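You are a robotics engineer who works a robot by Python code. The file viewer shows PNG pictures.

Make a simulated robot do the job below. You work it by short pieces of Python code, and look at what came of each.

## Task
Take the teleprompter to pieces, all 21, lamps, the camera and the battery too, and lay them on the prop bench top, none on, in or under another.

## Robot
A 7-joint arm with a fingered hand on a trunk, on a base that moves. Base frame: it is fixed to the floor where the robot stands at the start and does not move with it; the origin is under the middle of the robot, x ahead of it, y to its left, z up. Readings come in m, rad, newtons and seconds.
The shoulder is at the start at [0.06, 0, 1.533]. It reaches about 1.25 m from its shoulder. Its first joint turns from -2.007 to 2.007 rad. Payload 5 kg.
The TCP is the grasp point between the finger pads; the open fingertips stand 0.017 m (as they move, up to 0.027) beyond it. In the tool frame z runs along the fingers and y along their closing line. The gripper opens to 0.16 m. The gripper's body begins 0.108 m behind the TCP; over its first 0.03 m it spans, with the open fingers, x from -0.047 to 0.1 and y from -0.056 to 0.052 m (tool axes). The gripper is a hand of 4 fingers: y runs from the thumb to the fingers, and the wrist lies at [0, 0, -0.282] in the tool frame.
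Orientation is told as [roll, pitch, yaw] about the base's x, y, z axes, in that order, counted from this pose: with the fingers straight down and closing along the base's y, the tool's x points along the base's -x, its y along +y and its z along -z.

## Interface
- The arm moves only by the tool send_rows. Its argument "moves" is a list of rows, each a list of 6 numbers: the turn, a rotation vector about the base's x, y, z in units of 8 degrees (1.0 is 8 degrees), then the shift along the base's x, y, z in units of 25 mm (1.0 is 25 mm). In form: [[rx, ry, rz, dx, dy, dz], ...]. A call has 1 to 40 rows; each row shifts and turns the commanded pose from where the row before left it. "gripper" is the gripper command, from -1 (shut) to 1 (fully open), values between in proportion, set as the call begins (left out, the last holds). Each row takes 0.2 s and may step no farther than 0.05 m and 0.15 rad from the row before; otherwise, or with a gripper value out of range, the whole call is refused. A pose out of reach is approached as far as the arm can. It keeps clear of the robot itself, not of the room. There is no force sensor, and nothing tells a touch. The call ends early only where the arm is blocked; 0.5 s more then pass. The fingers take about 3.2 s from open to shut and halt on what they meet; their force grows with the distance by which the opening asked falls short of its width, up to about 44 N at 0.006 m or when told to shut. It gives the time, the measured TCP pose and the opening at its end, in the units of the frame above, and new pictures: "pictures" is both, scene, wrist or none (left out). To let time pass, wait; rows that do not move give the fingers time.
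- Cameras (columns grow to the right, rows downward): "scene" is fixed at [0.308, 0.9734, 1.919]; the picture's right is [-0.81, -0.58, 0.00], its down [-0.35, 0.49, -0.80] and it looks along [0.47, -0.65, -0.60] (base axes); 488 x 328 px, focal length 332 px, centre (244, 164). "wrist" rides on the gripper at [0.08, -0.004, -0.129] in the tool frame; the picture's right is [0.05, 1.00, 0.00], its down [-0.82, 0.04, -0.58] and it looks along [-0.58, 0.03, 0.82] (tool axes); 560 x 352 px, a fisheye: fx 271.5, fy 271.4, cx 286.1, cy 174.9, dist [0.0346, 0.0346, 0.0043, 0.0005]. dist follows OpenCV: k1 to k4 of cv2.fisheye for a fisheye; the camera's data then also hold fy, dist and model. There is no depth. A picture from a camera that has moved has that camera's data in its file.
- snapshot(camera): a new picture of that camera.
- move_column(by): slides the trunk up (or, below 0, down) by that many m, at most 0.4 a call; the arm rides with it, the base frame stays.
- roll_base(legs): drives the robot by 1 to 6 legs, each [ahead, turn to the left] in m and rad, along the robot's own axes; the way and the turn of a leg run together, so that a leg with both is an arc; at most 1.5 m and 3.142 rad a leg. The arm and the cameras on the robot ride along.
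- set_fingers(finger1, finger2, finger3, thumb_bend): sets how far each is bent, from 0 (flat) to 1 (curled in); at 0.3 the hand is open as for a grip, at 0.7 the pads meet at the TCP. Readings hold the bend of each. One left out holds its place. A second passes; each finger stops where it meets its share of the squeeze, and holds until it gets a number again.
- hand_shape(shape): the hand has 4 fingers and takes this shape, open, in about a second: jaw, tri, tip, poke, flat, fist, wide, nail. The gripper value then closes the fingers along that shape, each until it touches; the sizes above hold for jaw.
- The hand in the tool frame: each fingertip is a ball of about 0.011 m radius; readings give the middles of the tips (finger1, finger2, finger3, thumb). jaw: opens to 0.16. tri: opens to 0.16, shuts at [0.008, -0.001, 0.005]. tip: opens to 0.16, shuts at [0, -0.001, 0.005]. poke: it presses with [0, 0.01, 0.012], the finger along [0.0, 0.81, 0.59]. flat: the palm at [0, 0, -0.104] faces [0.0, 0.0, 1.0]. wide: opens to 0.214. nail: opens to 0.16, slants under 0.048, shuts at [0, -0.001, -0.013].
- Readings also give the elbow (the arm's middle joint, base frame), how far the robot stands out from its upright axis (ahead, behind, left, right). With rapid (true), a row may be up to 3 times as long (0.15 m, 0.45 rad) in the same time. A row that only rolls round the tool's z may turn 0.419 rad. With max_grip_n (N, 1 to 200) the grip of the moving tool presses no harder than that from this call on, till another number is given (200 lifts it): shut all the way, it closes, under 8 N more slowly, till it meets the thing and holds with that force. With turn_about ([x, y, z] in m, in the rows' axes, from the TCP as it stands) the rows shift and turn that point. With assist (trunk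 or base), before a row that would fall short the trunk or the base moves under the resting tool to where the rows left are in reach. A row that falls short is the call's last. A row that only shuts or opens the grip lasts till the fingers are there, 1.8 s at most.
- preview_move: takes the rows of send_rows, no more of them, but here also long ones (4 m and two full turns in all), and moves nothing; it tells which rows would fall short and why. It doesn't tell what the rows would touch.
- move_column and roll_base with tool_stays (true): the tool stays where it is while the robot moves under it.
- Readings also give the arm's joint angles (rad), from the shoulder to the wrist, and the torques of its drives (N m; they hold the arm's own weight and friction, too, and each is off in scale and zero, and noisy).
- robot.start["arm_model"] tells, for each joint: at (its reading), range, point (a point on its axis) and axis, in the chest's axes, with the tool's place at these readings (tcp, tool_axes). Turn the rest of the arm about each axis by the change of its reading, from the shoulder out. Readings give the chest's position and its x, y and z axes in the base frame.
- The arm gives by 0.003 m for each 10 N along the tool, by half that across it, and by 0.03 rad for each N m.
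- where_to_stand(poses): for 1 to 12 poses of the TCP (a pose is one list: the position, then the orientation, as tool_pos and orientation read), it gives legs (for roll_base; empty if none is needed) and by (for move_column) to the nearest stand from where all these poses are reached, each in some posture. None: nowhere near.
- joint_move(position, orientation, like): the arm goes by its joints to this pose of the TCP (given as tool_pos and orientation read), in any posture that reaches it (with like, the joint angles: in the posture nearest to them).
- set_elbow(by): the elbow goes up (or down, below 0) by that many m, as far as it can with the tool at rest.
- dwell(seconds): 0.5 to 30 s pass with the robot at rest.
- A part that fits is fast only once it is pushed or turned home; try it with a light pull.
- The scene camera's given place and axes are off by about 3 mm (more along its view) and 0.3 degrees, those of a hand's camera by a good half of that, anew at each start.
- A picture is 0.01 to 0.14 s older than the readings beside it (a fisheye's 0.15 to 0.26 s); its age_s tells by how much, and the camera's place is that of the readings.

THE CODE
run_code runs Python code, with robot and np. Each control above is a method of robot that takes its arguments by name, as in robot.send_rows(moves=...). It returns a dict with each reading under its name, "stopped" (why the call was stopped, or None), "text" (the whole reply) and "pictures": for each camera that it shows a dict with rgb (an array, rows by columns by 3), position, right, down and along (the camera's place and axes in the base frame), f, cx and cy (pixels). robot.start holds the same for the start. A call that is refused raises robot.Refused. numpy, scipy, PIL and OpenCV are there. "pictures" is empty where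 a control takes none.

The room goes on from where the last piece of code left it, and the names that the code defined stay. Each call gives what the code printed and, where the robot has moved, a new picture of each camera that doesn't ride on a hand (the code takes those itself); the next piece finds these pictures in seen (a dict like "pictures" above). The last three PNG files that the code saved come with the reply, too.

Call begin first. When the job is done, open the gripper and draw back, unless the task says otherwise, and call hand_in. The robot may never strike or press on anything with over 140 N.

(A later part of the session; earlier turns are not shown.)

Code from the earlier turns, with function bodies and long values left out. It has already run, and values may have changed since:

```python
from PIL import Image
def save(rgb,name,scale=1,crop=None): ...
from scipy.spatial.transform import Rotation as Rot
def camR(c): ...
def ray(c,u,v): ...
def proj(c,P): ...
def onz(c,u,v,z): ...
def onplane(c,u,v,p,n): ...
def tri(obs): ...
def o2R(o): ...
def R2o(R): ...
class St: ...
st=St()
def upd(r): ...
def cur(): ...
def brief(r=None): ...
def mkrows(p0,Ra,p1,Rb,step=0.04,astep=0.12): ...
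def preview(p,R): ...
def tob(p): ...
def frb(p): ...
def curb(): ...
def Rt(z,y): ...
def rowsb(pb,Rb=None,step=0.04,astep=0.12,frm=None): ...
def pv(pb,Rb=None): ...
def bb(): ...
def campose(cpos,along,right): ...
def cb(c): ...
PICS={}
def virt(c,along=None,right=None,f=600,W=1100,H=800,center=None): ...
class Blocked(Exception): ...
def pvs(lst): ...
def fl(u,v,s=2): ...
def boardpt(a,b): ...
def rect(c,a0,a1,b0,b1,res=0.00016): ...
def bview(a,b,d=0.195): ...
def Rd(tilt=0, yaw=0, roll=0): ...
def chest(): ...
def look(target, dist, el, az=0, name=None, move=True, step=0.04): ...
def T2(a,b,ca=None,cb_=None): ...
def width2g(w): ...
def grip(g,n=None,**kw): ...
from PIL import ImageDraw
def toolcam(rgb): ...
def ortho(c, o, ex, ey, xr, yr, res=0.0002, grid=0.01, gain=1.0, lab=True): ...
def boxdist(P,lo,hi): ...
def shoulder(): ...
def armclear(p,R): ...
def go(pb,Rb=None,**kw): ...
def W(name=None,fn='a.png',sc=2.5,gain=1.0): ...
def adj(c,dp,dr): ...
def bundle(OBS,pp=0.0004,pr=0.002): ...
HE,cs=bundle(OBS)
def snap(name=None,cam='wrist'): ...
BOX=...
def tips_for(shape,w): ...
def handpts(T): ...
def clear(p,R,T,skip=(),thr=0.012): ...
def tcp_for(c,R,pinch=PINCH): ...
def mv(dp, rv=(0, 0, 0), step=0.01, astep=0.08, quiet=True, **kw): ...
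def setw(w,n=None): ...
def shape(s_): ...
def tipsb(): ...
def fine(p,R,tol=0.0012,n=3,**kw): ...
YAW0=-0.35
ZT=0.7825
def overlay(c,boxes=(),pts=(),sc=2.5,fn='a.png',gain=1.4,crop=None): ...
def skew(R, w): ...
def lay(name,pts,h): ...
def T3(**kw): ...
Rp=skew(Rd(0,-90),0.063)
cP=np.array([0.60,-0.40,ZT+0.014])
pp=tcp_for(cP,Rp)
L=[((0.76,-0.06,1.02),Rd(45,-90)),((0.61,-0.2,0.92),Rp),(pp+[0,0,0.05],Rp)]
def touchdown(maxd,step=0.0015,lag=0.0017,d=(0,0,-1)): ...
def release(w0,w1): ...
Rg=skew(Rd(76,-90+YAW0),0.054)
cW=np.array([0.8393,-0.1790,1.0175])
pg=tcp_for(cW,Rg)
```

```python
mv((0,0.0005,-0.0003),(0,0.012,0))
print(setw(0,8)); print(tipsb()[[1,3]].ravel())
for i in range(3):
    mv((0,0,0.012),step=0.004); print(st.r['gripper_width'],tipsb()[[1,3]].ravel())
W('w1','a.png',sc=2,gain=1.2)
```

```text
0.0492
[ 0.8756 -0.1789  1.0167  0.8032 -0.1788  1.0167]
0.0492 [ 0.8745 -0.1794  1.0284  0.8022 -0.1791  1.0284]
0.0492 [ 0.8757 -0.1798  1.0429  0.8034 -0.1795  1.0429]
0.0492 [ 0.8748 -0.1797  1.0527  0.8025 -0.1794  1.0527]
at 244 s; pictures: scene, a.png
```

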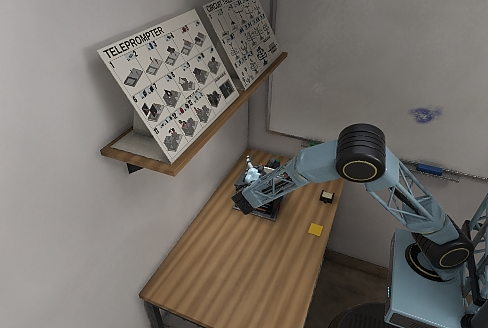

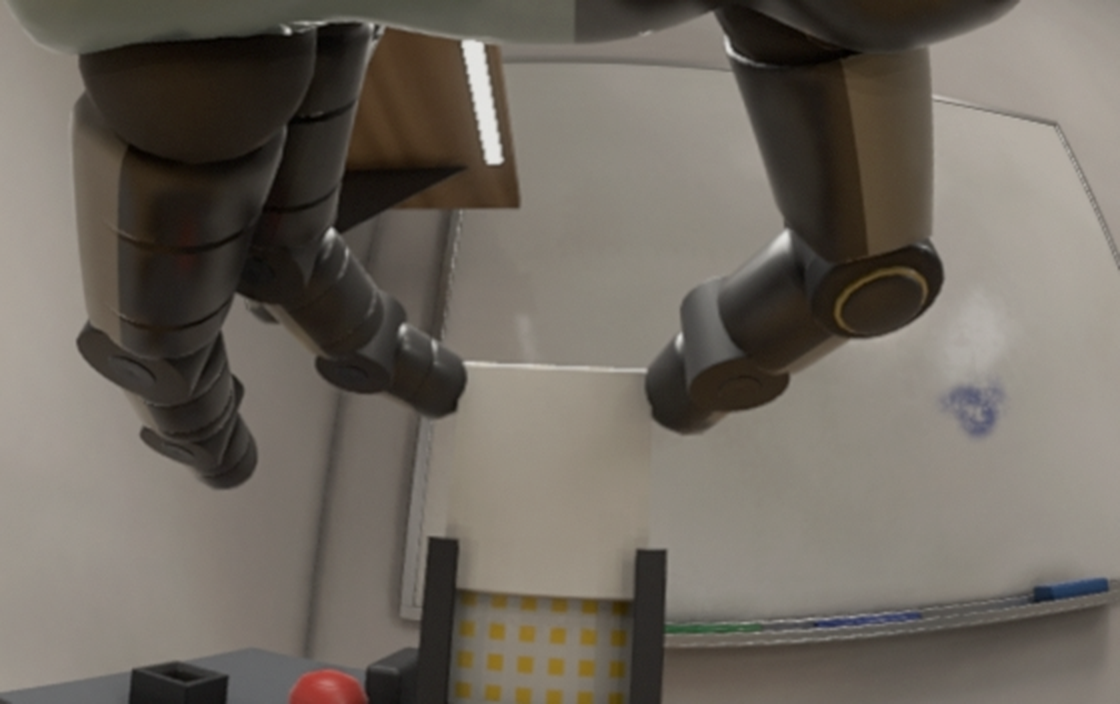

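```python
mv((0,0,0.026),step=0.005); mv((0,0.06,0),step=0.015); del BOX['white']
Rp=skew(Rd(0,-90),0.054); pp=tcp_for((0.602,-0.298,ZT+0.0135),Rp)
for p,R in [((0.70,-0.07,1.02),Rd(45,-90)),((0.61,-0.2,0.92),Rp),(pp+[0,0,0.04],Rp)]: go(p,R,step=0.025,astep=0.08)
print(st.r['gripper_width'])
if st.r['gripper_width']<0.045: raise Blocked('lost')
go(pp+[0,0,0.008],Rp,step=0.01,quiet=True); fine(pp,Rp,step=0.004); print(tipsb()[[1,3]].ravel())
release(0.048,0.07); mv((0,0,0.07),step=0.015); W('w2','a.png',sc=1.5,gain=1.2)
BOX['white_']=((0.574,-0.304,ZT),(0.63,-0.238,ZT+0.004))
BOX['sockF']=((0.943,-0.201,0.939),(0.967,-0.18,0.95))
Rl=skew(Rd(90,-90+YAW0),0.063); pl=tcp_for((0.8393,-0.188,0.996),Rl)
print(clear(pl,Rl,tips_for('tip',0.078)))
setw(0.078)
for p,R in [((0.64,-0.15,0.95),Rd(0,-90)),((0.76,-0.04,1.0),Rd(50,-90)),(pl-Rl[:,2]*0.07,Rl)]: go(p,R)
go(pl-Rl[:,2]*0.01,Rl,step=0.02,quiet=True); fine(pl,Rl,step=0.012); print(tipsb())
overlay(snap('l5'),['lampN','sockF'],tipsb()[[1,3]],fn='b.png',sc=2)
```

```text
t 248.3 P [ 0.701  -0.0689  1.0199] z [ 0.001 -0.706 -0.708] y [1.    0.001 0.   ] w 0.0492 stop None q [-0.55  0.32 -0.34  2.14 -0.77  1.06  0.74] elb [0.37 0.09 1.54]
t 250.8 P [ 0.6101 -0.2019  0.9189] z [ 0.033  0.004 -0.999] y [ 0.999 -0.003  0.033] w 0.0492 stop None q [ 0.23  0.24 -0.24  2.32  0.14  0.57 -0.57] elb [ 0.34 -0.05  1.56]
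t 252.2 P [ 0.6007 -0.2984  0.8424] z [ 0.026 -0.001 -1.   ] y [ 1.    -0.004  0.026] w 0.0492 stop None q [ 0.46  0.44 -0.2   2.24  0.23  0.45 -0.84] elb [ 0.42 -0.13  1.52]
0.0492
t 254.1 P [ 0.6019 -0.2982  0.8005] z [ 0.029 -0.002 -1.   ] y [1.    0.004 0.029] w 0.0492 stop None q [ 0.51  0.52 -0.15  2.25  0.26  0.36 -0.88] elb [ 0.44 -0.15  1.5 ]
[ 0.6362 -0.2985  0.7956  0.5638 -0.2981  0.7954]
[('lampN', 'th.0', 8.7), ('sockF', 'f1.0', 10.7)]
t 260.9 P [ 0.6417 -0.1515  0.9491] z [-0.001  0.001 -1.   ] y [ 1.     0.002 -0.001] w 0.077 stop None q [ 0.13  0.21 -0.2   2.26  0.07  0.68 -0.38] elb [ 0.34 -0.03  1.56]
t 263.0 P [ 0.759  -0.0391  1.    ] z [-0.002 -0.766 -0.643] y [ 1.    -0.002 -0.001] w 0.0771 stop None q [-0.59  0.49 -0.34  1.98 -0.76  1.12  0.76] elb [0.43 0.13 1.5 ]
t 264.8 P [ 0.8384 -0.1119  0.9959] z [ 0.027 -1.     0.001] y [ 1.     0.027 -0.003] w 0.0771 stop None q [-0.62  0.91 -0.47  1.8  -1.13  1.4   0.99] elb [0.55 0.22 1.36]
t 268.4 P [ 0.8411 -0.1848  0.9942] z [ 0.024 -1.    -0.001] y [1.    0.024 0.008] w 0.0771 stop None q [-0.54  0.91 -0.51  1.84 -1.21  1.32  1.03] elb [0.57 0.19 1.36]
[[ 0.9658 -0.168   0.9649]
 [ 0.8908 -0.1896  0.9943]
 [ 0.9654 -0.1665  1.0252]
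 [ 0.79   -0.1902  0.9939]]
at 268 s; pictures: scene, a.png, b.png
```

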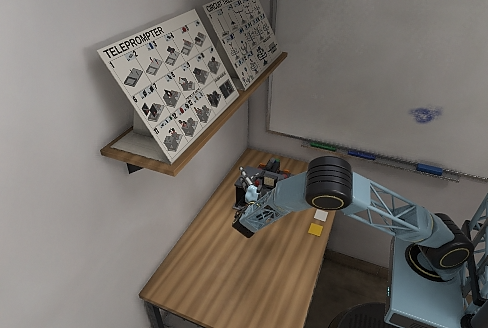

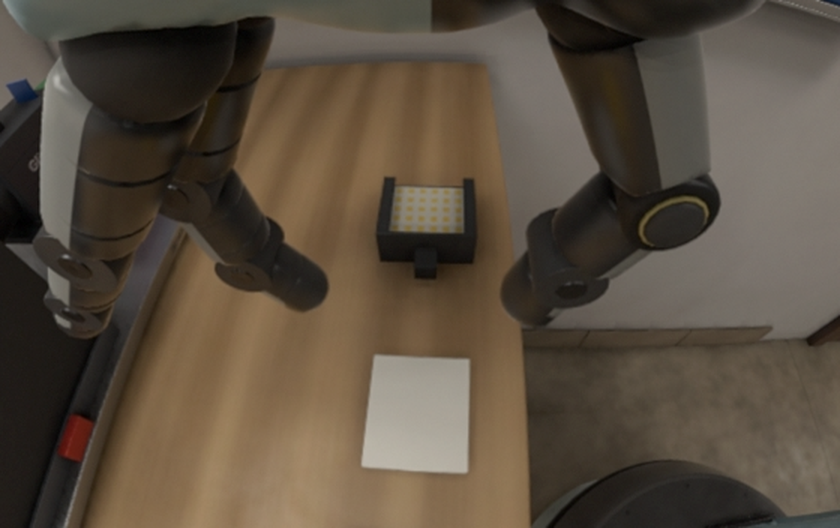

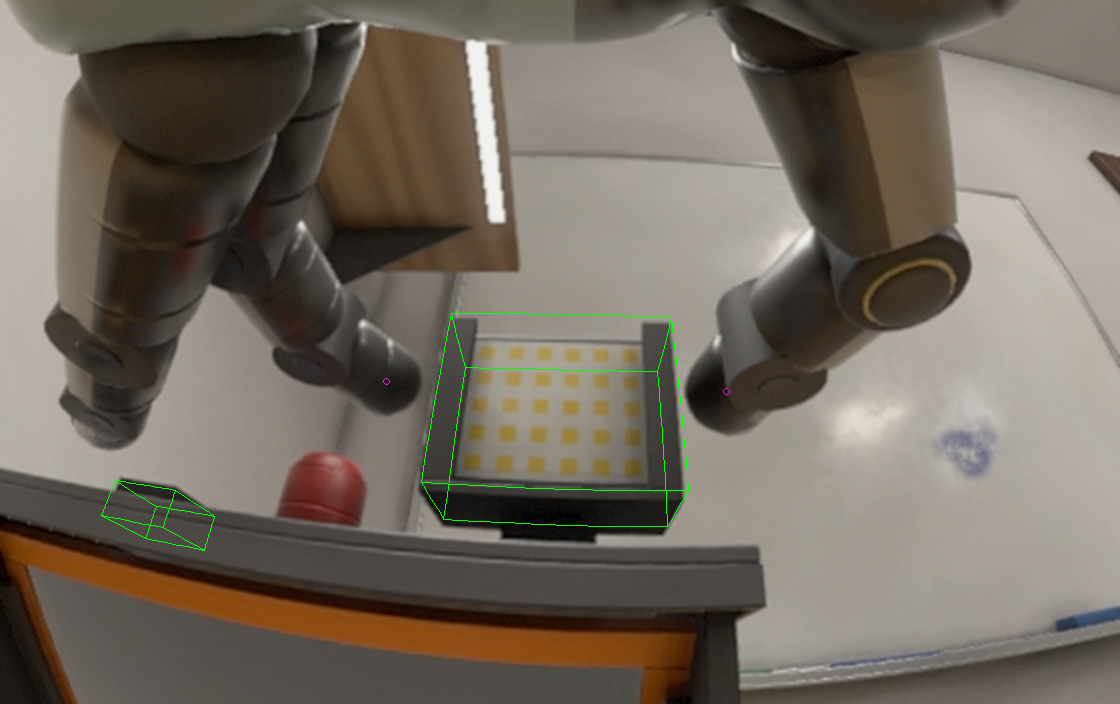

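```python
st.cmd=curb()
def _blend(g):
    p,R=st.cmd; q,Q=curb()
    st.cmd=(p+g*(q-p),Rot.from_rotvec(g*Rot.from_matrix(Q@R.T).as_rotvec()).as_matrix()@R)
def _send(rows,ok=False,**kw):
    while rows:
        ch=rows[:40]; rows=rows[40:]
        r=upd(robot.send_rows(moves=ch,**kw)); p,R=st.cmd
        for x in ch:
            p=p+tob(np.array(x[3:])*0.025); R=Rot.from_rotvec(tob(np.array(x[:3])*np.radians(8))).as_matrix()@R
        st.cmd=(p,R)
        short=np.linalg.norm(curb()[0]-p)>0.012 or 'short' in r['text']
        if r['stopped'] or short:
            st.cmd=curb(); bb(); print(r['text'].split('\n')[-1])
            if not ok: raise Blocked(str(r['stopped']))
            break
    return r
def _go(pb,Rb=None,step=0.04,astep=0.12,quiet=False,ok=False,gain=0.3,**kw):
    r=_send(rowsb(pb,st.cmd[1] if Rb is None else Rb,step,astep,frm=st.cmd),ok,**kw); _blend(gain)
    if not quiet: bb()
    return r
def mv(dp,rv=(0,0,0),step=0.01,astep=0.08,quiet=True,ok=False,**kw):
    dp=frb(dp); rv=frb(rv); n=int(max(1,np.ceil(np.linalg.norm(dp)/step-1e-9),np.ceil(np.linalg.norm(rv)/astep-1e-9)))
    r=_send([list(map(float,np.r_[rv/n/np.radians(8),dp/n/0.025]))]*n,ok,**kw)
    if not quiet: bb()
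    return r
def fine(p,R,tol=0.002,n=2,**kw):
    go(p,R,quiet=True,**kw)
    for i in range(n):
        q,Q=curb()
        if np.linalg.norm(q-p)<tol and np.linalg.norm(Rot.from_matrix(Q@R.T).as_rotvec())<0.012: break
        go(p,R,quiet=True)
    bb()
def touchdown(maxd,step=0.0015,lag=0.0017,d=(0,0,-1)):
    d=np.array(d,float); s_=0; log=[]
    while s_<maxd-1e-9:
        mv(d*step); s_+=step; l=(st.cmd[0]-curb()[0])@d; log.append(round(float(l)*1000,1))
        if l>lag and (len(log)>1 and log[-2]>0.5 or l>lag+0.001): break
    print('touchdown',round(s_,4),log,'P',curb()[0])
    return l>lag
mv((-0.0007,0.001,0.0005))
print(setw(0,14)); print(tipsb()[[1,3]].ravel())
mv((0,0,0.032),step=0.004); W('l6','a.png',sc=1.5,gain=1.4); print(st.r['gripper_width'])
mv((0,0.08,0.005),step=0.02); del BOX['lampN']; BOX['sockN']=((0.827,-0.2,0.939),(0.851,-0.179,0.95))
Rp=skew(Rd(0,-90),0.063); pp=tcp_for((0.60,-0.52,ZT+0.0135),Rp)
for p,R in [((0.70,-0.06,1.03),Rd(45,-90)),((0.61,-0.2,0.93),Rp),(pp+[0,0,0.08],Rp)]: go(p,R,step=0.03,astep=0.1)
fine(pp+[0,0,0.008],Rp,step=0.012)
print(st.r['gripper_width']); W('l7','b.png',sc=1.5,gain=1.4)
```

```text
0.0569
[ 0.8778 -0.1882  0.9953  0.8004 -0.1885  0.9952]
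0.0561
t 276.8 P [ 0.6996 -0.0588  1.0298] z [ 0.005 -0.71  -0.705] y [1.    0.007 0.001] w 0.0561 stop None q [-0.53  0.31 -0.29  2.13 -0.78  1.1   0.75] elb [0.37 0.08 1.55]
t 278.9 P [ 0.6092 -0.2008  0.931 ] z [ 0.023  0.002 -1.   ] y [1.    0.004 0.023] w 0.0277 stop None q [ 0.15  0.22 -0.32  2.31  0.14  0.61 -0.59] elb [ 0.34 -0.04  1.56]
t 281.9 P [ 0.5999 -0.5195  0.8801] z [ 0.021  0.    -1.   ] y [1.    0.007 0.021] w 0.0 stop None q [ 0.61  0.61 -0.4   1.83  0.36  0.75 -1.21] elb [ 0.45 -0.2   1.47]
t 283.6 P [ 0.6006 -0.5205  0.8089] z [ 0.026  0.003 -1.   ] y [ 1.    -0.004  0.026] w 0.0 stop None q [ 0.62  0.72 -0.39  1.84  0.46  0.66 -1.29] elb [ 0.48 -0.23  1.43]
0.0
at 284 s; pictures: scene, a.png, b.png
```

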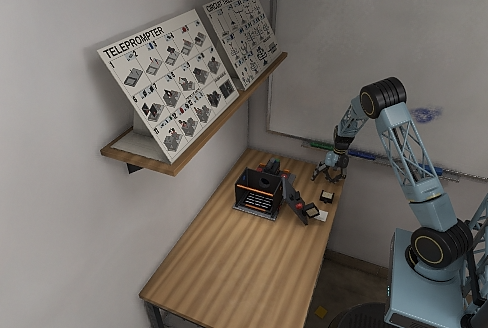

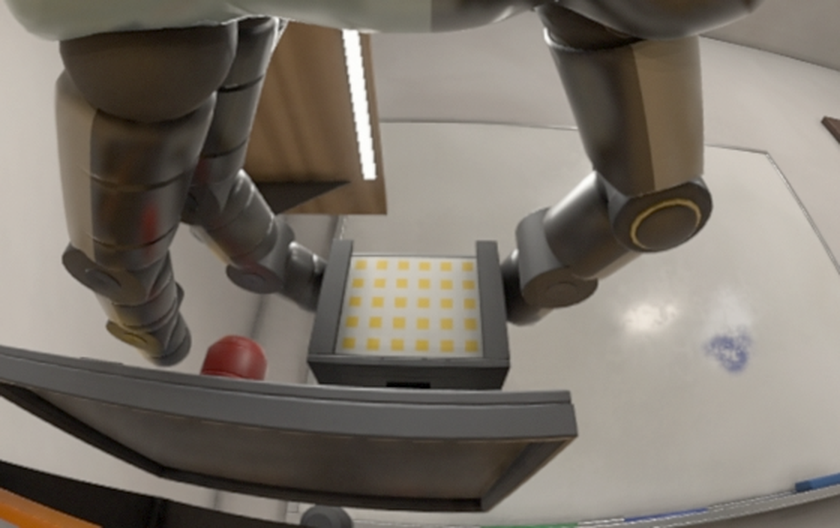

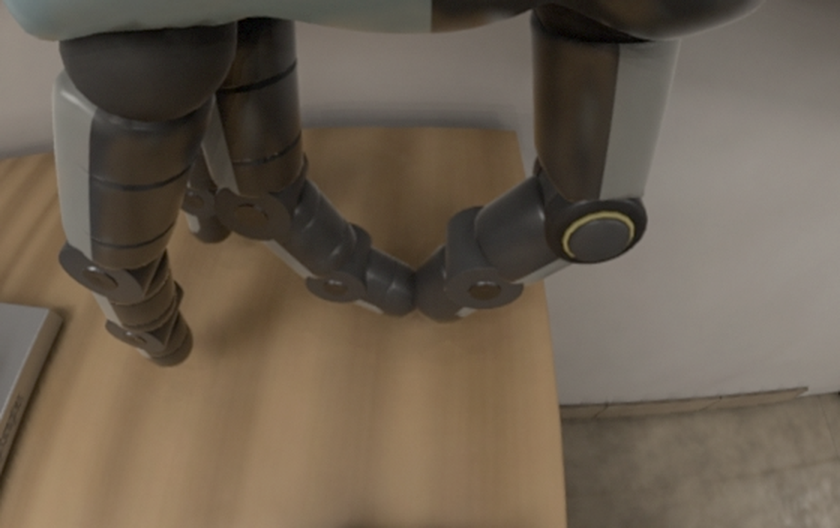

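```python
save(seen['scene']['rgb'],'a.png',8,(220,150,360,328))
mv((0,0,0.2),step=0.03)
shape('wide')
go((0.58,-0.35,1.08),Rd(0,-45)); 
c=look((0.70,-0.24,0.82),0.40,60,0,'m0'); save(np.rot90(c['rgb'],2),'b.png',2.5)
```

```text
t 288.5 P [ 0.581  -0.3493  1.0808] z [ 0.004 -0.005 -1.   ] y [ 0.707  0.707 -0.001] w 0.2135 stop None q [ 0.36  0.13 -0.4   2.02  0.06  1.   -1.57] elb [ 0.29 -0.06  1.57]
t 290.3 P [ 0.5717 -0.2387  1.0309] z [-0.094  0.    -0.996] y [ 0.044  0.999 -0.004] w 0.2135 stop None q [ 0.28  0.08 -0.26  2.19 -0.03  0.95 -2.04] elb [ 0.27 -0.04  1.57]
at 290 s; pictures: scene, a.png, b.png
```

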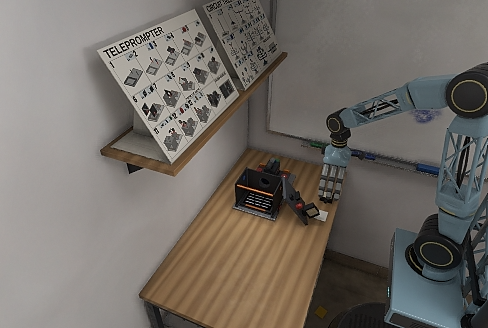

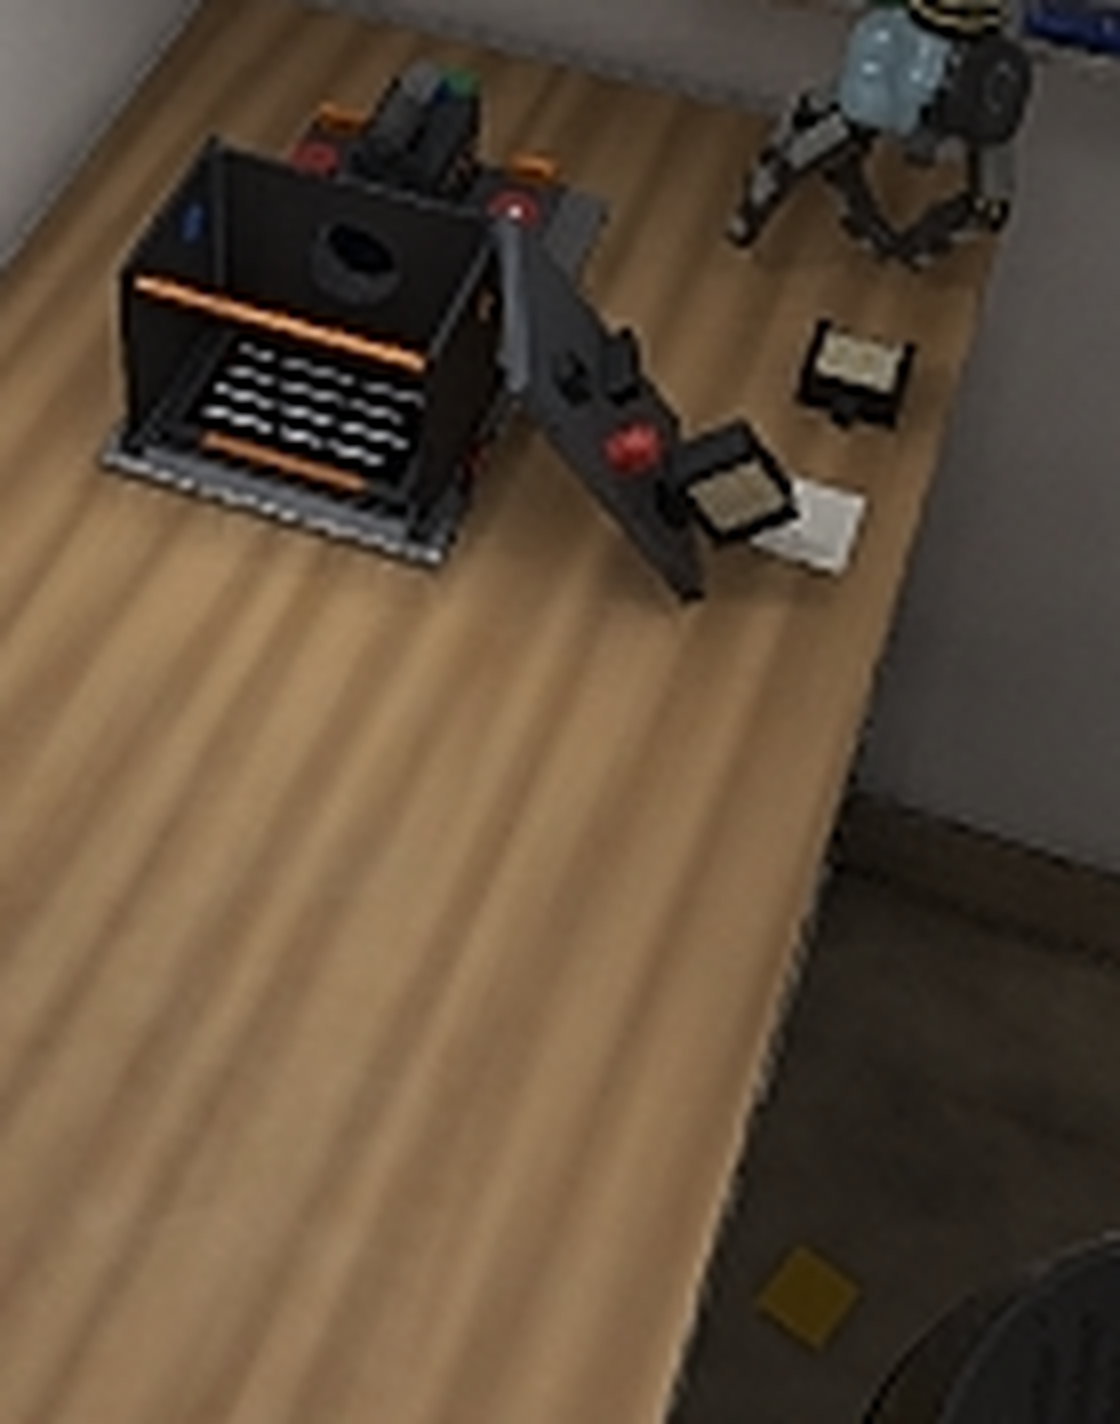

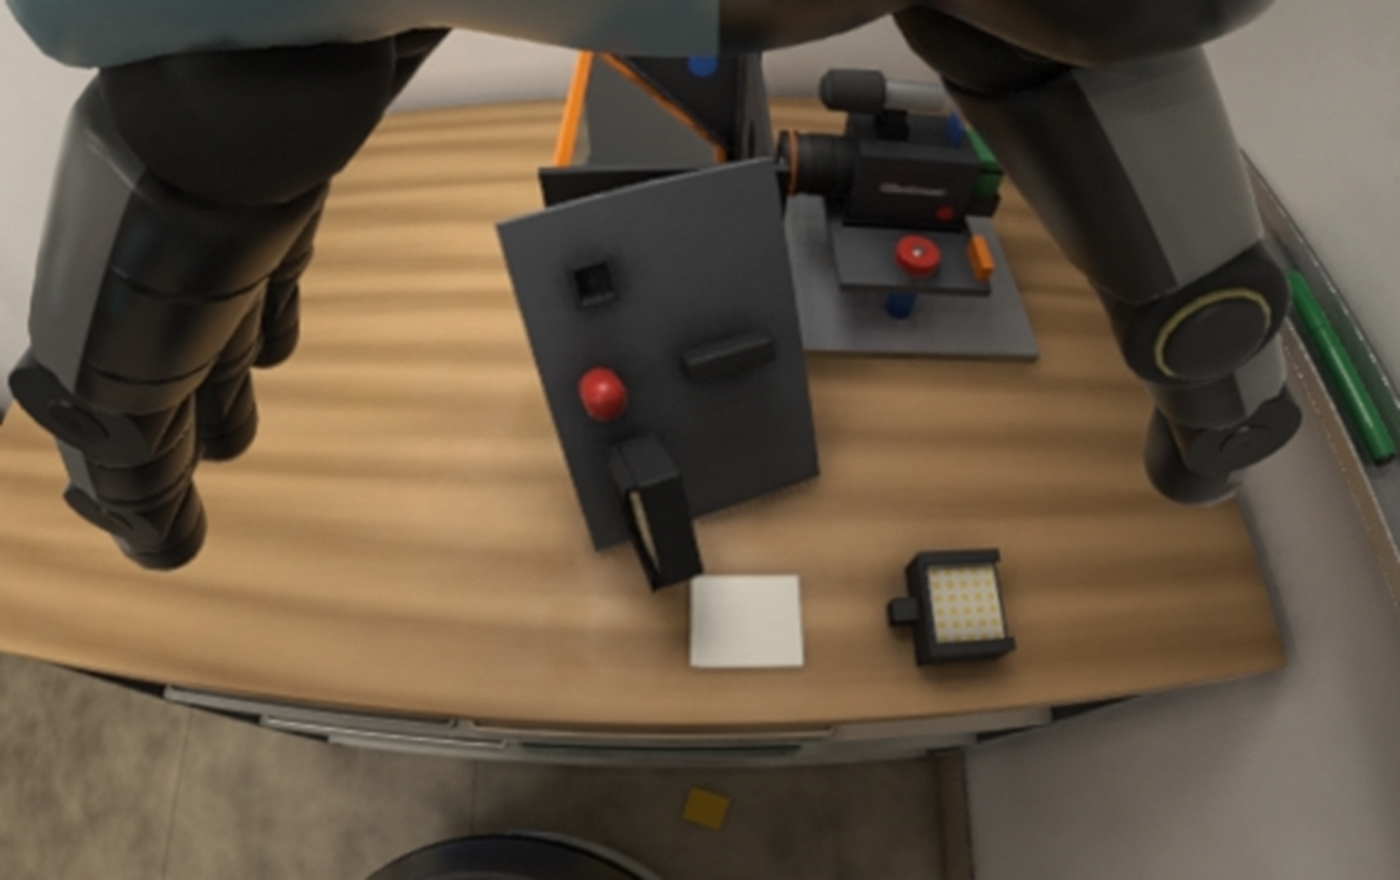

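```python
c=look((0.72,-0.21,0.86),0.30,40,-25,'m1'); save(255*(np.rot90(c['rgb'],2)/255)**(1/1.4),'a.png',2.5)
c=look((0.72,-0.21,0.86),0.30,40,25,'m2'); save(255*(np.rot90(c['rgb'],2)/255)**(1/1.4),'b.png',2.5)
```

```text
t 291.9 P [ 0.615  -0.1573  0.9507] z [ 0.232 -0.107 -0.967] y [0.467 0.884 0.015] w 0.2135 stop None q [ 0.14  0.07 -0.2   2.47 -0.03  0.35 -1.39] elb [ 0.27 -0.03  1.58]
t 293.9 P [ 0.6121 -0.2594  0.9509] z [ 0.231  0.112 -0.966] y [-0.374  0.927  0.018] w 0.2135 stop None q [ 0.61  0.19 -0.09  2.3   0.46  0.59 -3.01] elb [ 0.31 -0.09  1.56]
at 294 s; pictures: scene, a.png, b.png
```

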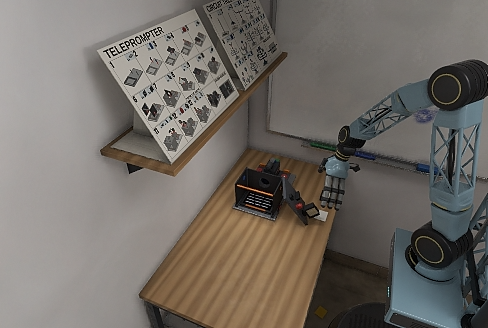

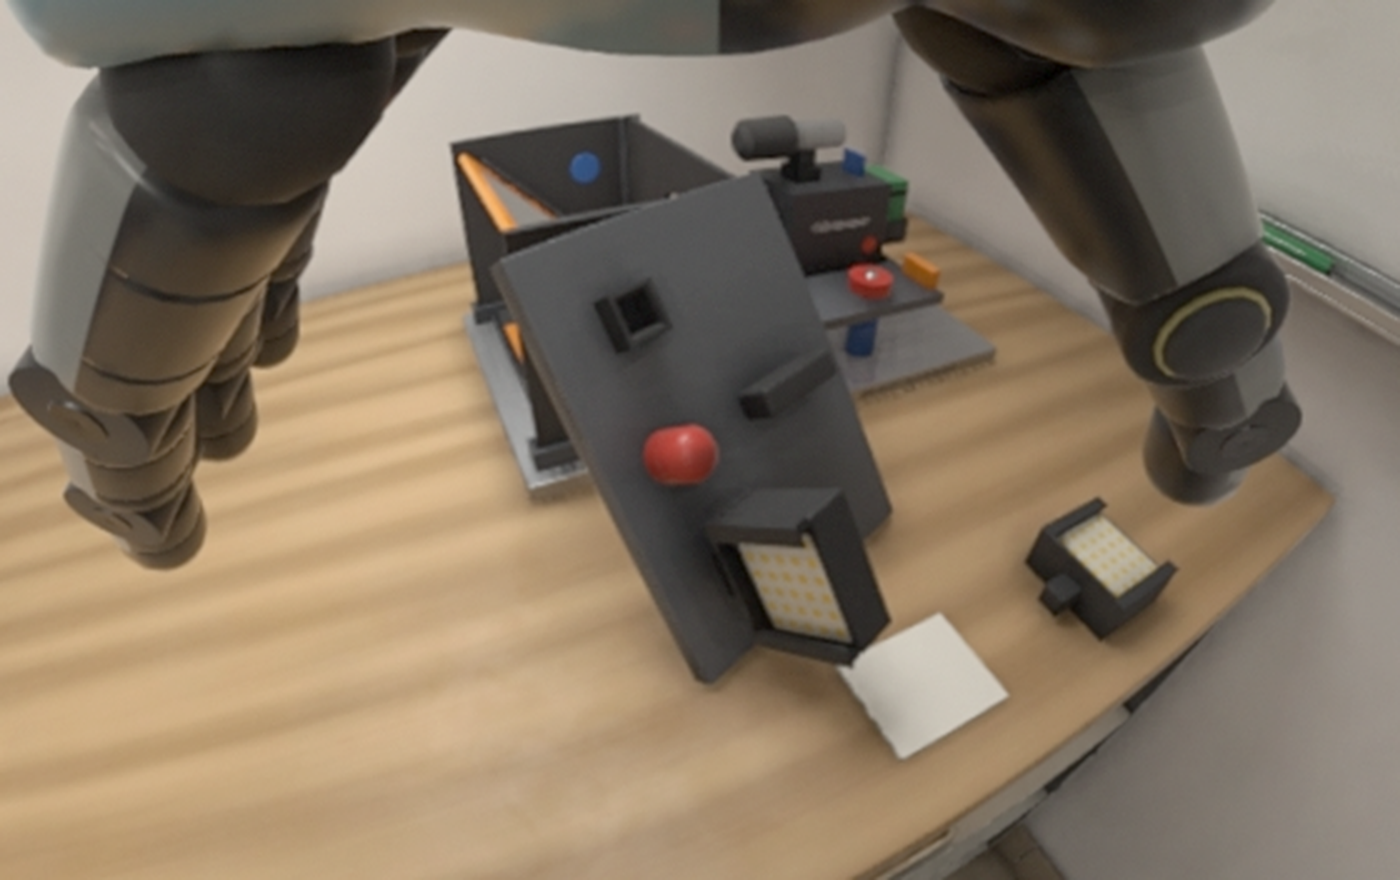

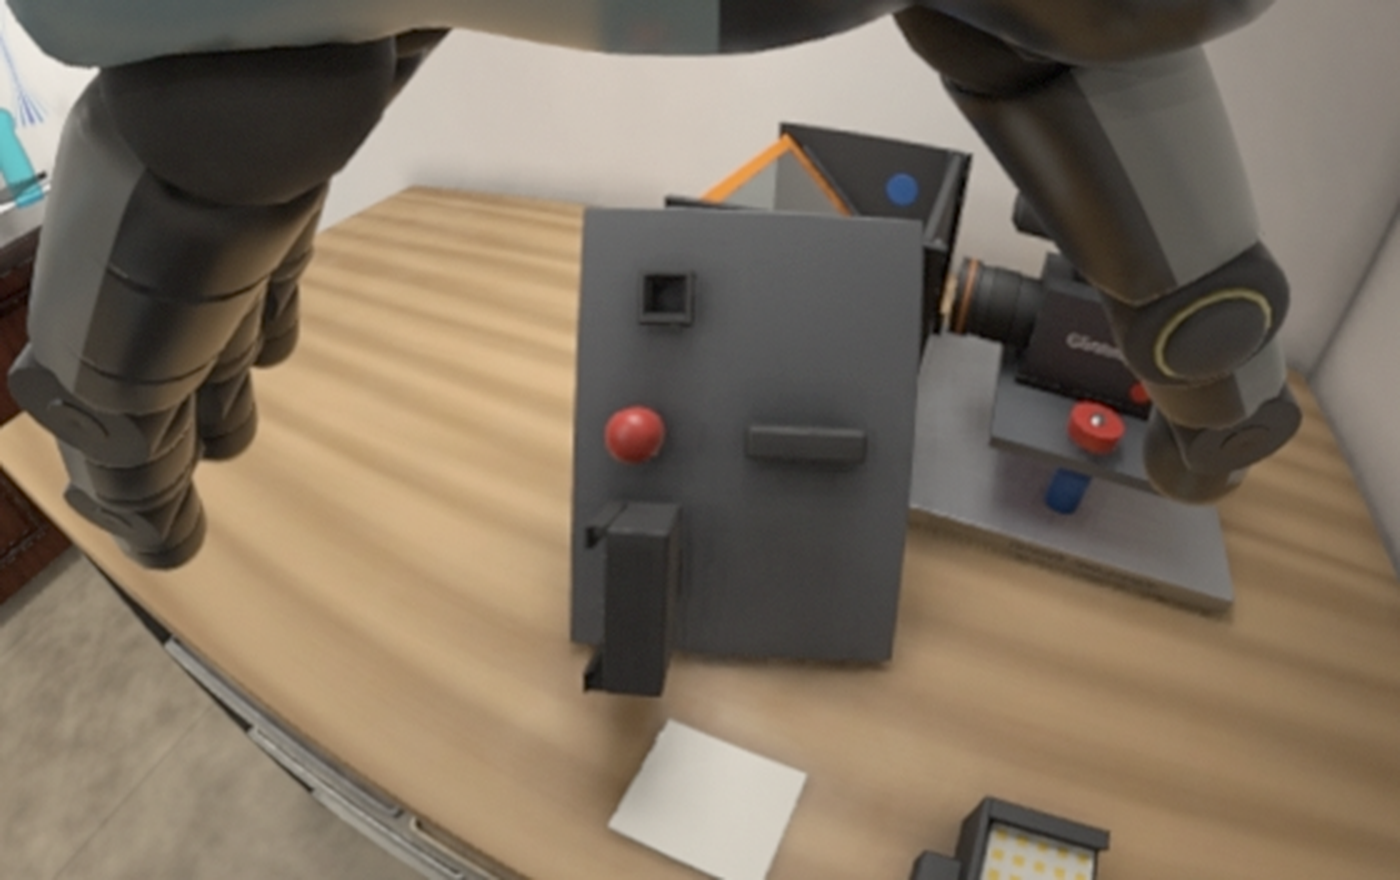

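```python
c1,e1=T3(m0=(498,225),m1=(502,263),m2=(585,209)); c2,e2=T3(m0=(771,158),m1=(759,174),m2=(922,221))
c3,e3=T3(m0=(819,474),m1=(892,511),m2=(892,659)); c4,e4=T3(m0=(596,550),m1=(710,681),m2=(570,641))
print(c1,e1,c2,e2,c3,e3,c4,e4)
print('pin',T3(m0=(917,252),m1=(870,275),m2=(1097,421)),'baseBN',T3(m0=(1038,356),m1=(996,350),m2=(1234,601)))
print('sideF top front',T3(m1=(450,146),m2=(781,123)),'sideN top front',T3(m0=(539,169),m2=(665,198)))
rc=(c1+c2+c3+c4)/4; ru=(c1+c2-c3-c4); ru/=np.linalg.norm(ru); rv=(c1+c4-c2-c3); rv-=ru*(rv@ru); rv/=np.linalg.norm(rv); rn=np.cross(ru,rv)
print(rc,ru,rv,rn,np.linalg.norm(c1-c2),np.linalg.norm(c1-c4))
del BOX['roof'],BOX['handle'],BOX['tally'],BOX['sockN'],BOX['sockF'],BOX['yellow_']
Rr=Rt(-rn,-rv); pr=tcp_for(rc-rn*0.004-ru*0.005,Rr)
print(clear(pr,Rr,tips_for('wide',0.19),thr=0.03),pr-0.282*Rr[:,2])
L=[((0.64,-0.2,1.02),Rd(0,-40)),((0.64,-0.2,1.02),Rd(0,-110)),(pr+rn*0.12,Rr),(pr,Rr),(pr+rn*0.03+[-0.02,0,0.05],Rr)]
print(pvs(L))
```

```text
[ 0.7495 -0.1449  0.9477] [0.0016, 0.0015, 0.0009] [ 0.799  -0.2828  0.9489] [0.0019, 0.0005, 0.0017] [ 0.6966 -0.3225  0.7865] [0.0016, 0.0023, 0.0013] [ 0.6444 -0.1836  0.7891] [0.0019, 0.003, 0.0011]
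pin (array([ 0.8297, -0.3945,  0.8557]), [0.0025, 0.003, 0.0023]) baseBN (array([ 0.7921, -0.5037,  0.7929]), [0.0024, 0.002, 0.0023])
sideF top front (array([ 1.0028, -0.1562,  0.9342]), [0.0013, 0.0013]) sideN top front (array([ 0.8098, -0.1547,  0.9338]), [0.0006, 0.0006])
[ 0.7224 -0.2334  0.868 ] [0.5318 0.2009 0.8227] [-0.3497  0.9368 -0.0027] [-0.7713 -0.2863  0.5685] 0.1465199645099602 0.19415885248939851
[] [ 0.5018 -0.3164  1.0248]
13 every row is in reach
at 294 s; pictures: scene
```

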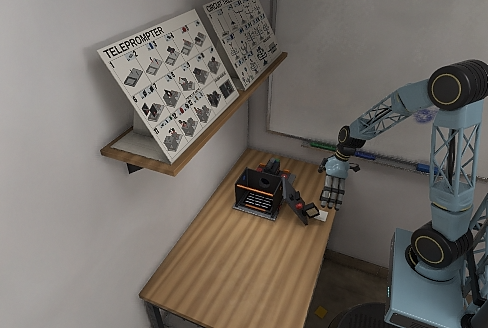

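```python
def snap(name=None,cam='wrist'):
    upd(robot.dwell(seconds=0.5))
    c=cb(robot.snapshot(camera=cam)['pictures'][cam])
    if cam=='wrist': c=adj(c,HE[:3],HE[3:])
    if name: PICS[name]=c
    return c
def overlay(c,boxes=(),pts=(),sc=2.5,fn='a.png',gain=1.4,crop=None,polys=()):
    a=np.rot90(c['rgb'],2); a=(255*(a/255.)**(1/gain)).astype(np.uint8)
    im=Image.fromarray(a).resize((int(560*sc),int(352*sc)),Image.LANCZOS); d=ImageDraw.Draw(im)
    def px(P):
        q=proj(c,P); return np.stack([(559.5-q[...,0])*sc,(351.5-q[...,1])*sc],-1)
    for b in boxes:
        lo,hi=BOX[b] if isinstance(b,str) else b
        C=np.array([[x,y,z] for x in (lo[0],hi[0]) for y in (lo[1],hi[1]) for z in (lo[2],hi[2])])
        for i in range(8):
            for j in (1,2,4):
                if not i&j: d.line([tuple(x) for x in px(np.linspace(C[i],C[i|j],8))],fill=(0,255,0))
    for C in polys:
        for i in range(len(C)): d.line([tuple(x) for x in px(np.linspace(C[i],C[(i+1)%len(C)],10))],fill=(0,255,255))
    for P in pts:
        x,y=px(np.array(P,float)); d.ellipse([x-3,y-3,x+3,y+3],outline=(255,0,255))
    if crop: im=im.crop([int(k*sc/2.5) for k in crop])
    im.save(fn)
go((0.62,-0.23,1.03),Rd(5,10))
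for p,R in L[:3]: go(p,R)
overlay(snap('r0'),[],polys=[[c1,c2,c3,c4]],fn='a.png')
```

```text
t 295.0 P [ 0.6197 -0.2302  1.0302] z [ 0.082  0.011 -0.997] y [-0.162  0.987 -0.002] w 0.2135 stop None q [ 0.4   0.08 -0.13  2.2   0.09  0.8  -2.31] elb [ 0.27 -0.04  1.58]
t 297.2 P [ 0.6385 -0.1999  1.0195] z [-0.001 -0.003 -1.   ] y [ 0.647  0.763 -0.003] w 0.2135 stop None q [ 0.27  0.13 -0.15  2.16  0.02  0.85 -1.3 ] elb [ 0.3  -0.04  1.57]
t 299.8 P [ 0.6389 -0.1997  1.0194] z [-0.003  0.001 -1.   ] y [ 0.937 -0.351 -0.003] w 0.2135 stop None q [ 0.17  0.14 -0.26  2.16  0.04  0.86 -0.1 ] elb [ 0.3  -0.04  1.57]
t 302.6 P [ 0.6268 -0.2716  0.932 ] z [ 0.77   0.288 -0.569] y [ 0.35  -0.937 -0.001] w 0.2135 stop None q [ 0.61  0.45 -0.46  2.46  1.61  1.12 -1.22] elb [ 0.39 -0.17  1.51]
at 303 s; pictures: scene, a.png
```

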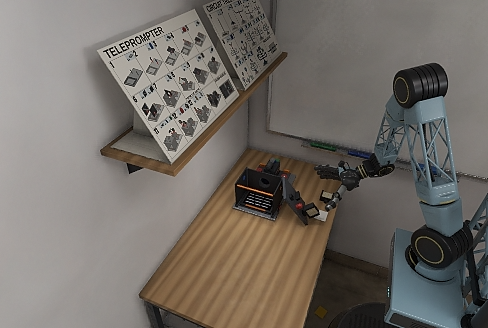

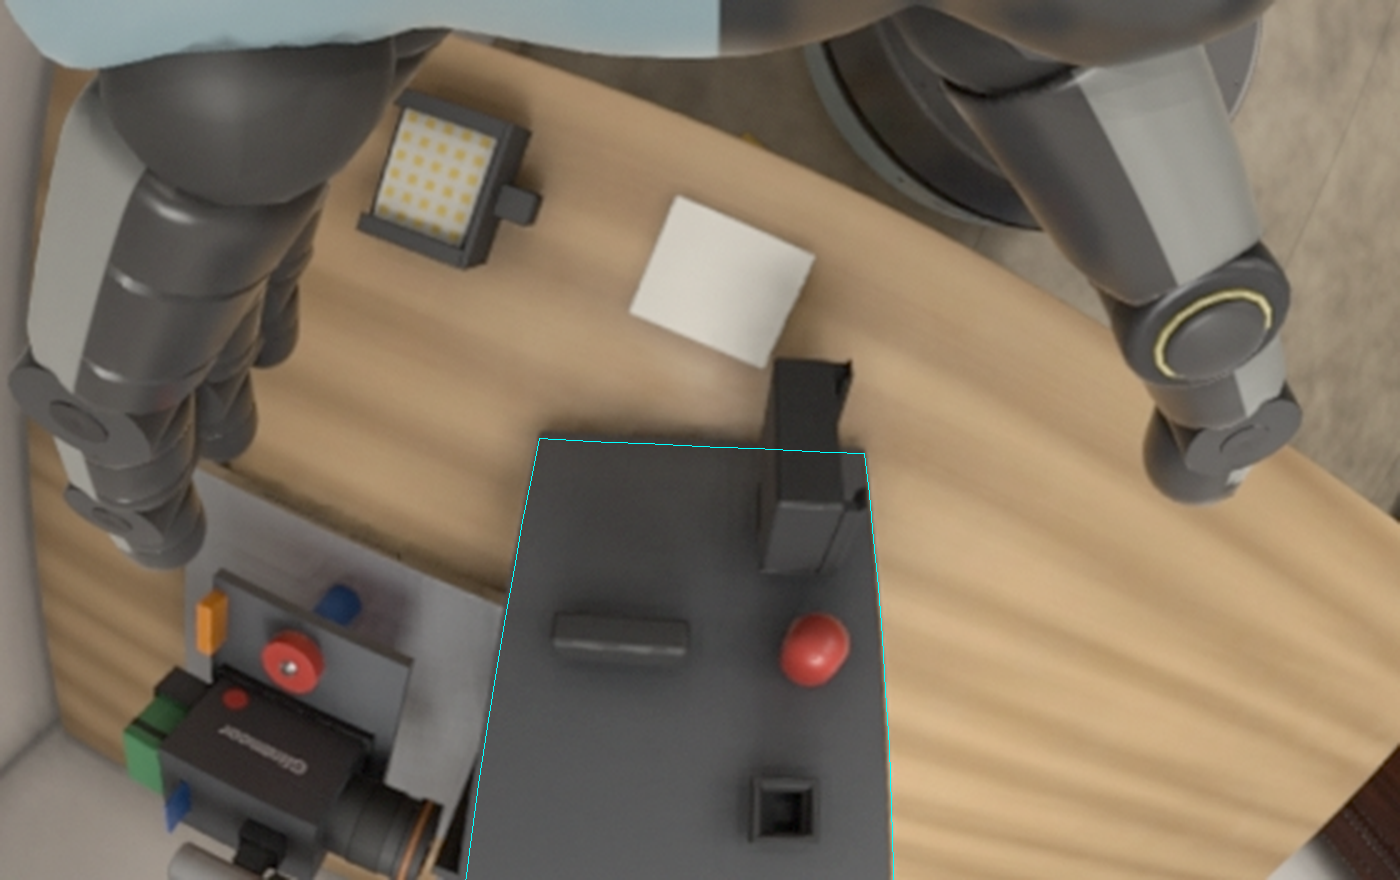

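```python
def width2g(w): return float(np.clip(2*w/(0.214 if st.r['shape']=='wide' else 0.16)-1,-1,1))
for w in (0.142,0.172):
    print(setw(w),st.r['fingertips'])
Rr=skew(Rt(-rn,-rv),0.146)
pr=tcp_for(rc-rn*0.0045-ru*0.005,Rr)
go(pr+rn*0.03,Rr,step=0.02,quiet=True); fine(pr,Rr,step=0.01)
print(((tipsb()-rc)@np.array([ru,rv,rn]).T))
overlay(snap('r1'),[],tipsb(),polys=[[c1,c2,c3,c4]],fn='a.png')
```

```text
0.143 [[0.0304, 0.0826, 0.007], [0.0001, 0.0823, 0.0062], [-0.0301, 0.0821, 0.0067], [0.0, -0.0839, 0.0033]]
0.1651 [[0.0301, 0.0966, 0.0025], [-0.0002, 0.0968, 0.0035], [-0.0303, 0.0947, 0.0029], [-0.0008, -0.0987, 0.0003]]
t 313.8 P [ 0.7192 -0.2351  0.8641] z [ 0.775  0.274 -0.569] y [ 0.342 -0.94   0.013] w 0.1651 stop None q [ 0.5   0.62 -0.33  2.39  1.92  1.08 -1.33] elb [ 0.48 -0.17  1.46]
[[ 0.0252 -0.097  -0.0006]
 [-0.0051 -0.0973 -0.0015]
 [-0.0353 -0.0981 -0.0014]
 [-0.0064  0.0982 -0.0009]]
at 314 s; pictures: scene, a.png
```

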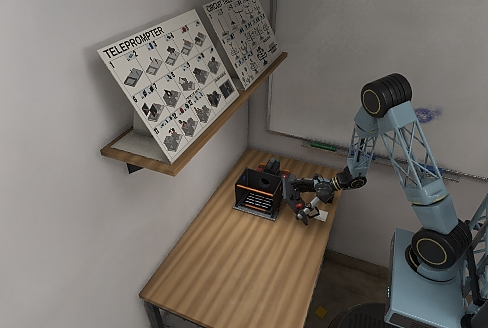

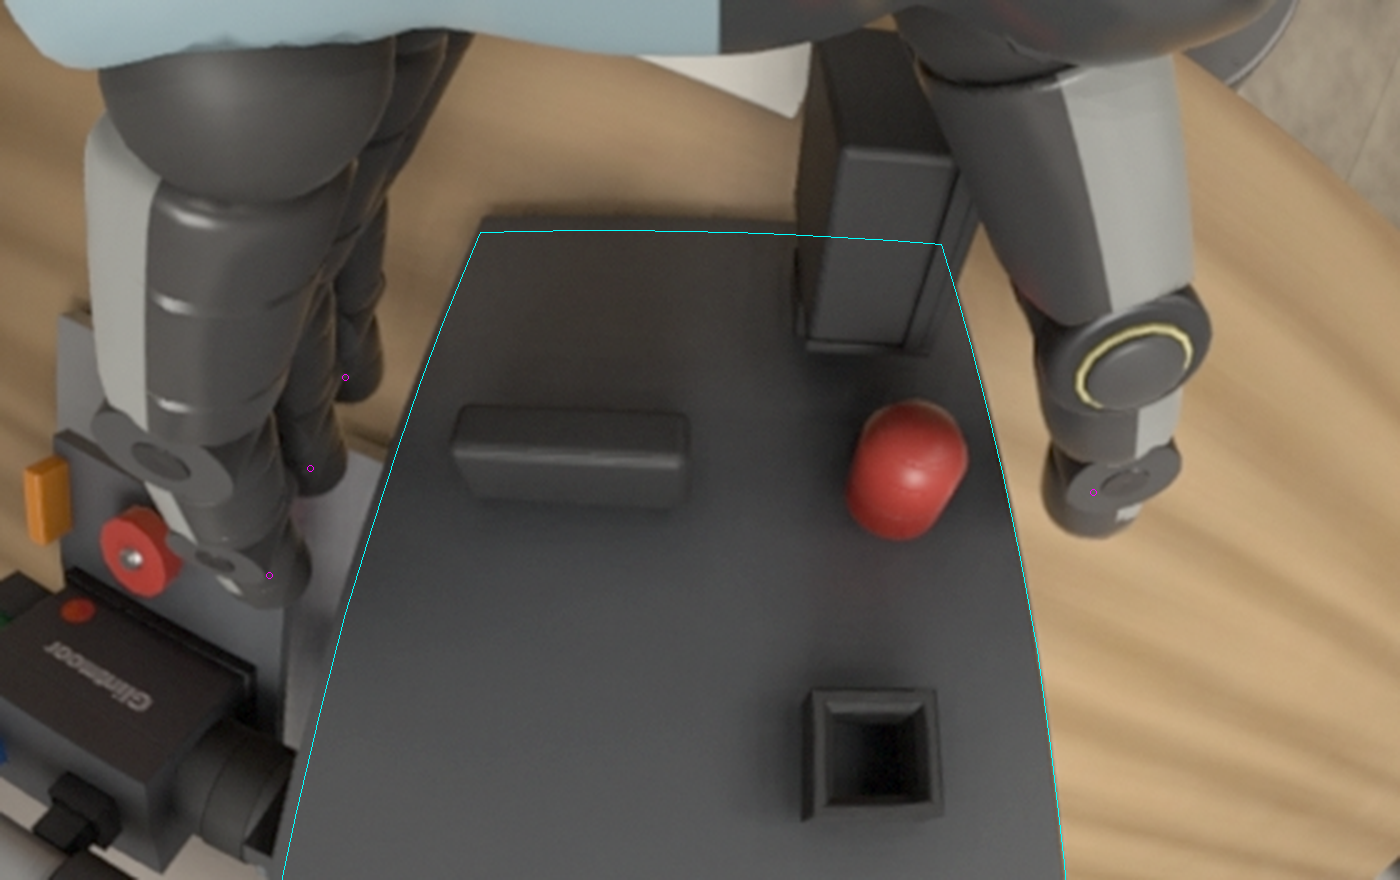

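```python
mv(rn*0.001)
print(setw(0,20)); print(st.r['fingertips']); print(((tipsb()-rc)@np.array([ru,rv,rn]).T))
W('r2','a.png',sc=1.6,gain=1.5)
mv((-0.008,-0.002,0.012),step=0.004); print(st.r['gripper_width'],st.r['fingertips'])
W('r3','b.png',sc=1.6,gain=1.5)
```

```text
0.1433
[[0.0293, 0.0801, 0.0071], [0.0004, 0.0799, 0.0066], [-0.0301, 0.0803, 0.0071], [0.0003, -0.086, 0.0053]]
[[ 0.0236 -0.0806 -0.0045]
 [-0.0053 -0.0804 -0.0039]
 [-0.0358 -0.0809 -0.0043]
 [-0.0056  0.0855 -0.0048]]
0.1433 [[0.0293, 0.0801, 0.0071], [0.0004, 0.0799, 0.0066], [-0.0301, 0.0803, 0.0071], [0.0003, -0.086, 0.0053]]
at 322 s; pictures: scene, a.png, b.png
```

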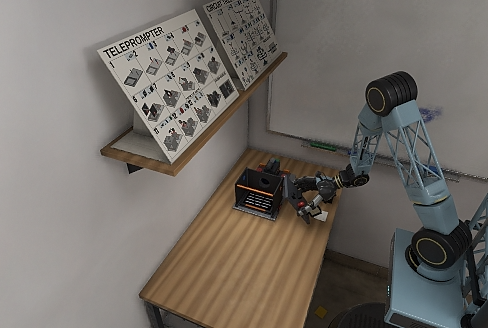

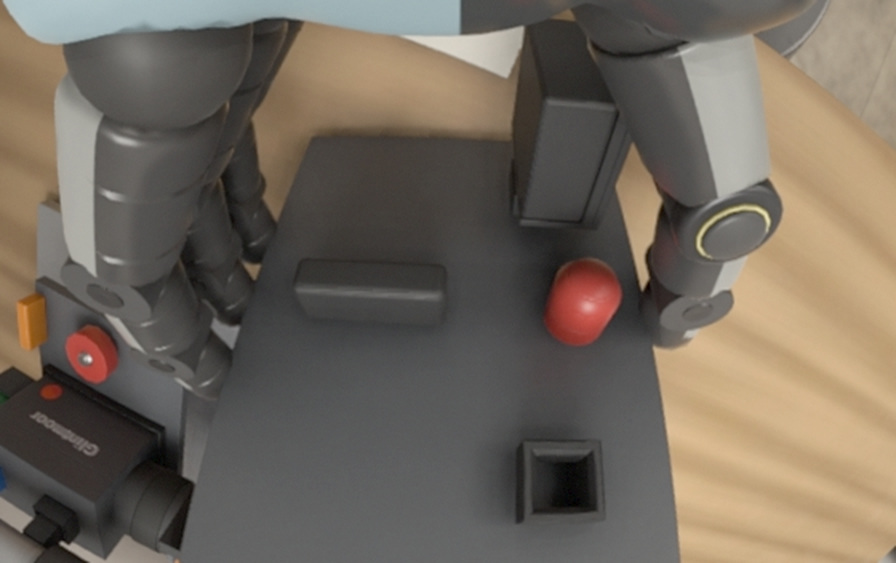

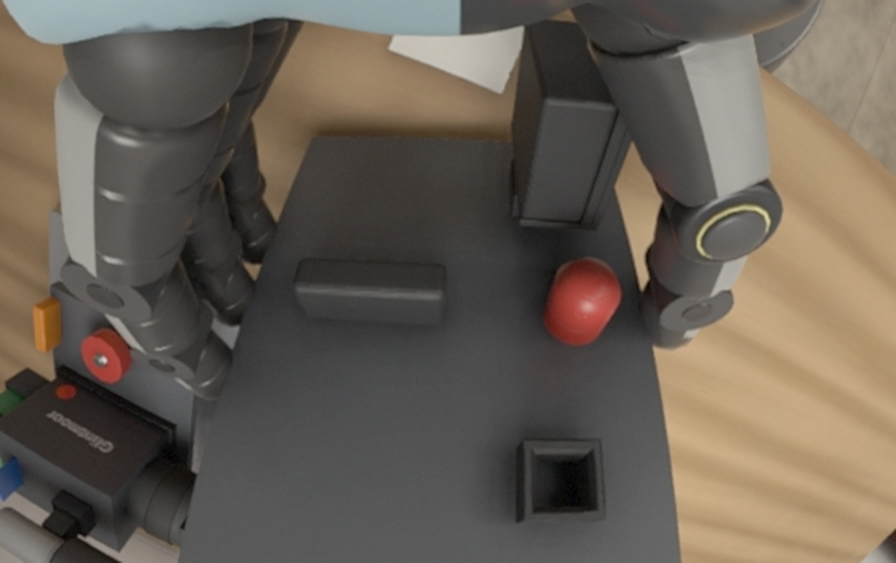

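```python
def held(w0,tol=0.004):
    if abs(st.r['gripper_width']-w0)>tol: raise Blocked('grip changed %s'%st.r['gripper_width'])
w0=st.r['gripper_width']
Rp=skew(Rd(0,-90),0.146); pp=tcp_for((1.02,0.265,ZT+0.0125),Rp)
L=[((0.68,-0.2,0.93),Rr),((0.66,-0.1,0.93),Rd(0,-150)),((0.72,0.08,0.9),Rd(0,-100)),(pp+[0,0,0.05],Rp)]
print(pvs(L+[(pp,Rp)]))
mv((-0.015,0,0.02),step=0.01)
for p,R in L[:2]: go(p,R,step=0.02,astep=0.07); held(w0)
W('r4','a.png',sc=1.6,gain=1.5)
```

```text
11 every row is in reach
t 323.9 P [ 0.6801 -0.1995  0.9301] z [ 0.776  0.276 -0.567] y [ 0.339 -0.941  0.006] w 0.1433 stop None q [ 0.48  0.41 -0.36  2.52  1.84  1.02 -1.26] elb [ 0.4  -0.13  1.53]
t 327.3 P [ 0.659  -0.0987  0.9312] z [-0.004 -0.    -1.   ] y [ 0.502 -0.865 -0.002] w 0.1423 stop None q [-0.3   0.28 -0.57  2.26  0.25  0.66  0.61] elb [0.37 0.02 1.55]
at 328 s; pictures: scene, a.png
```

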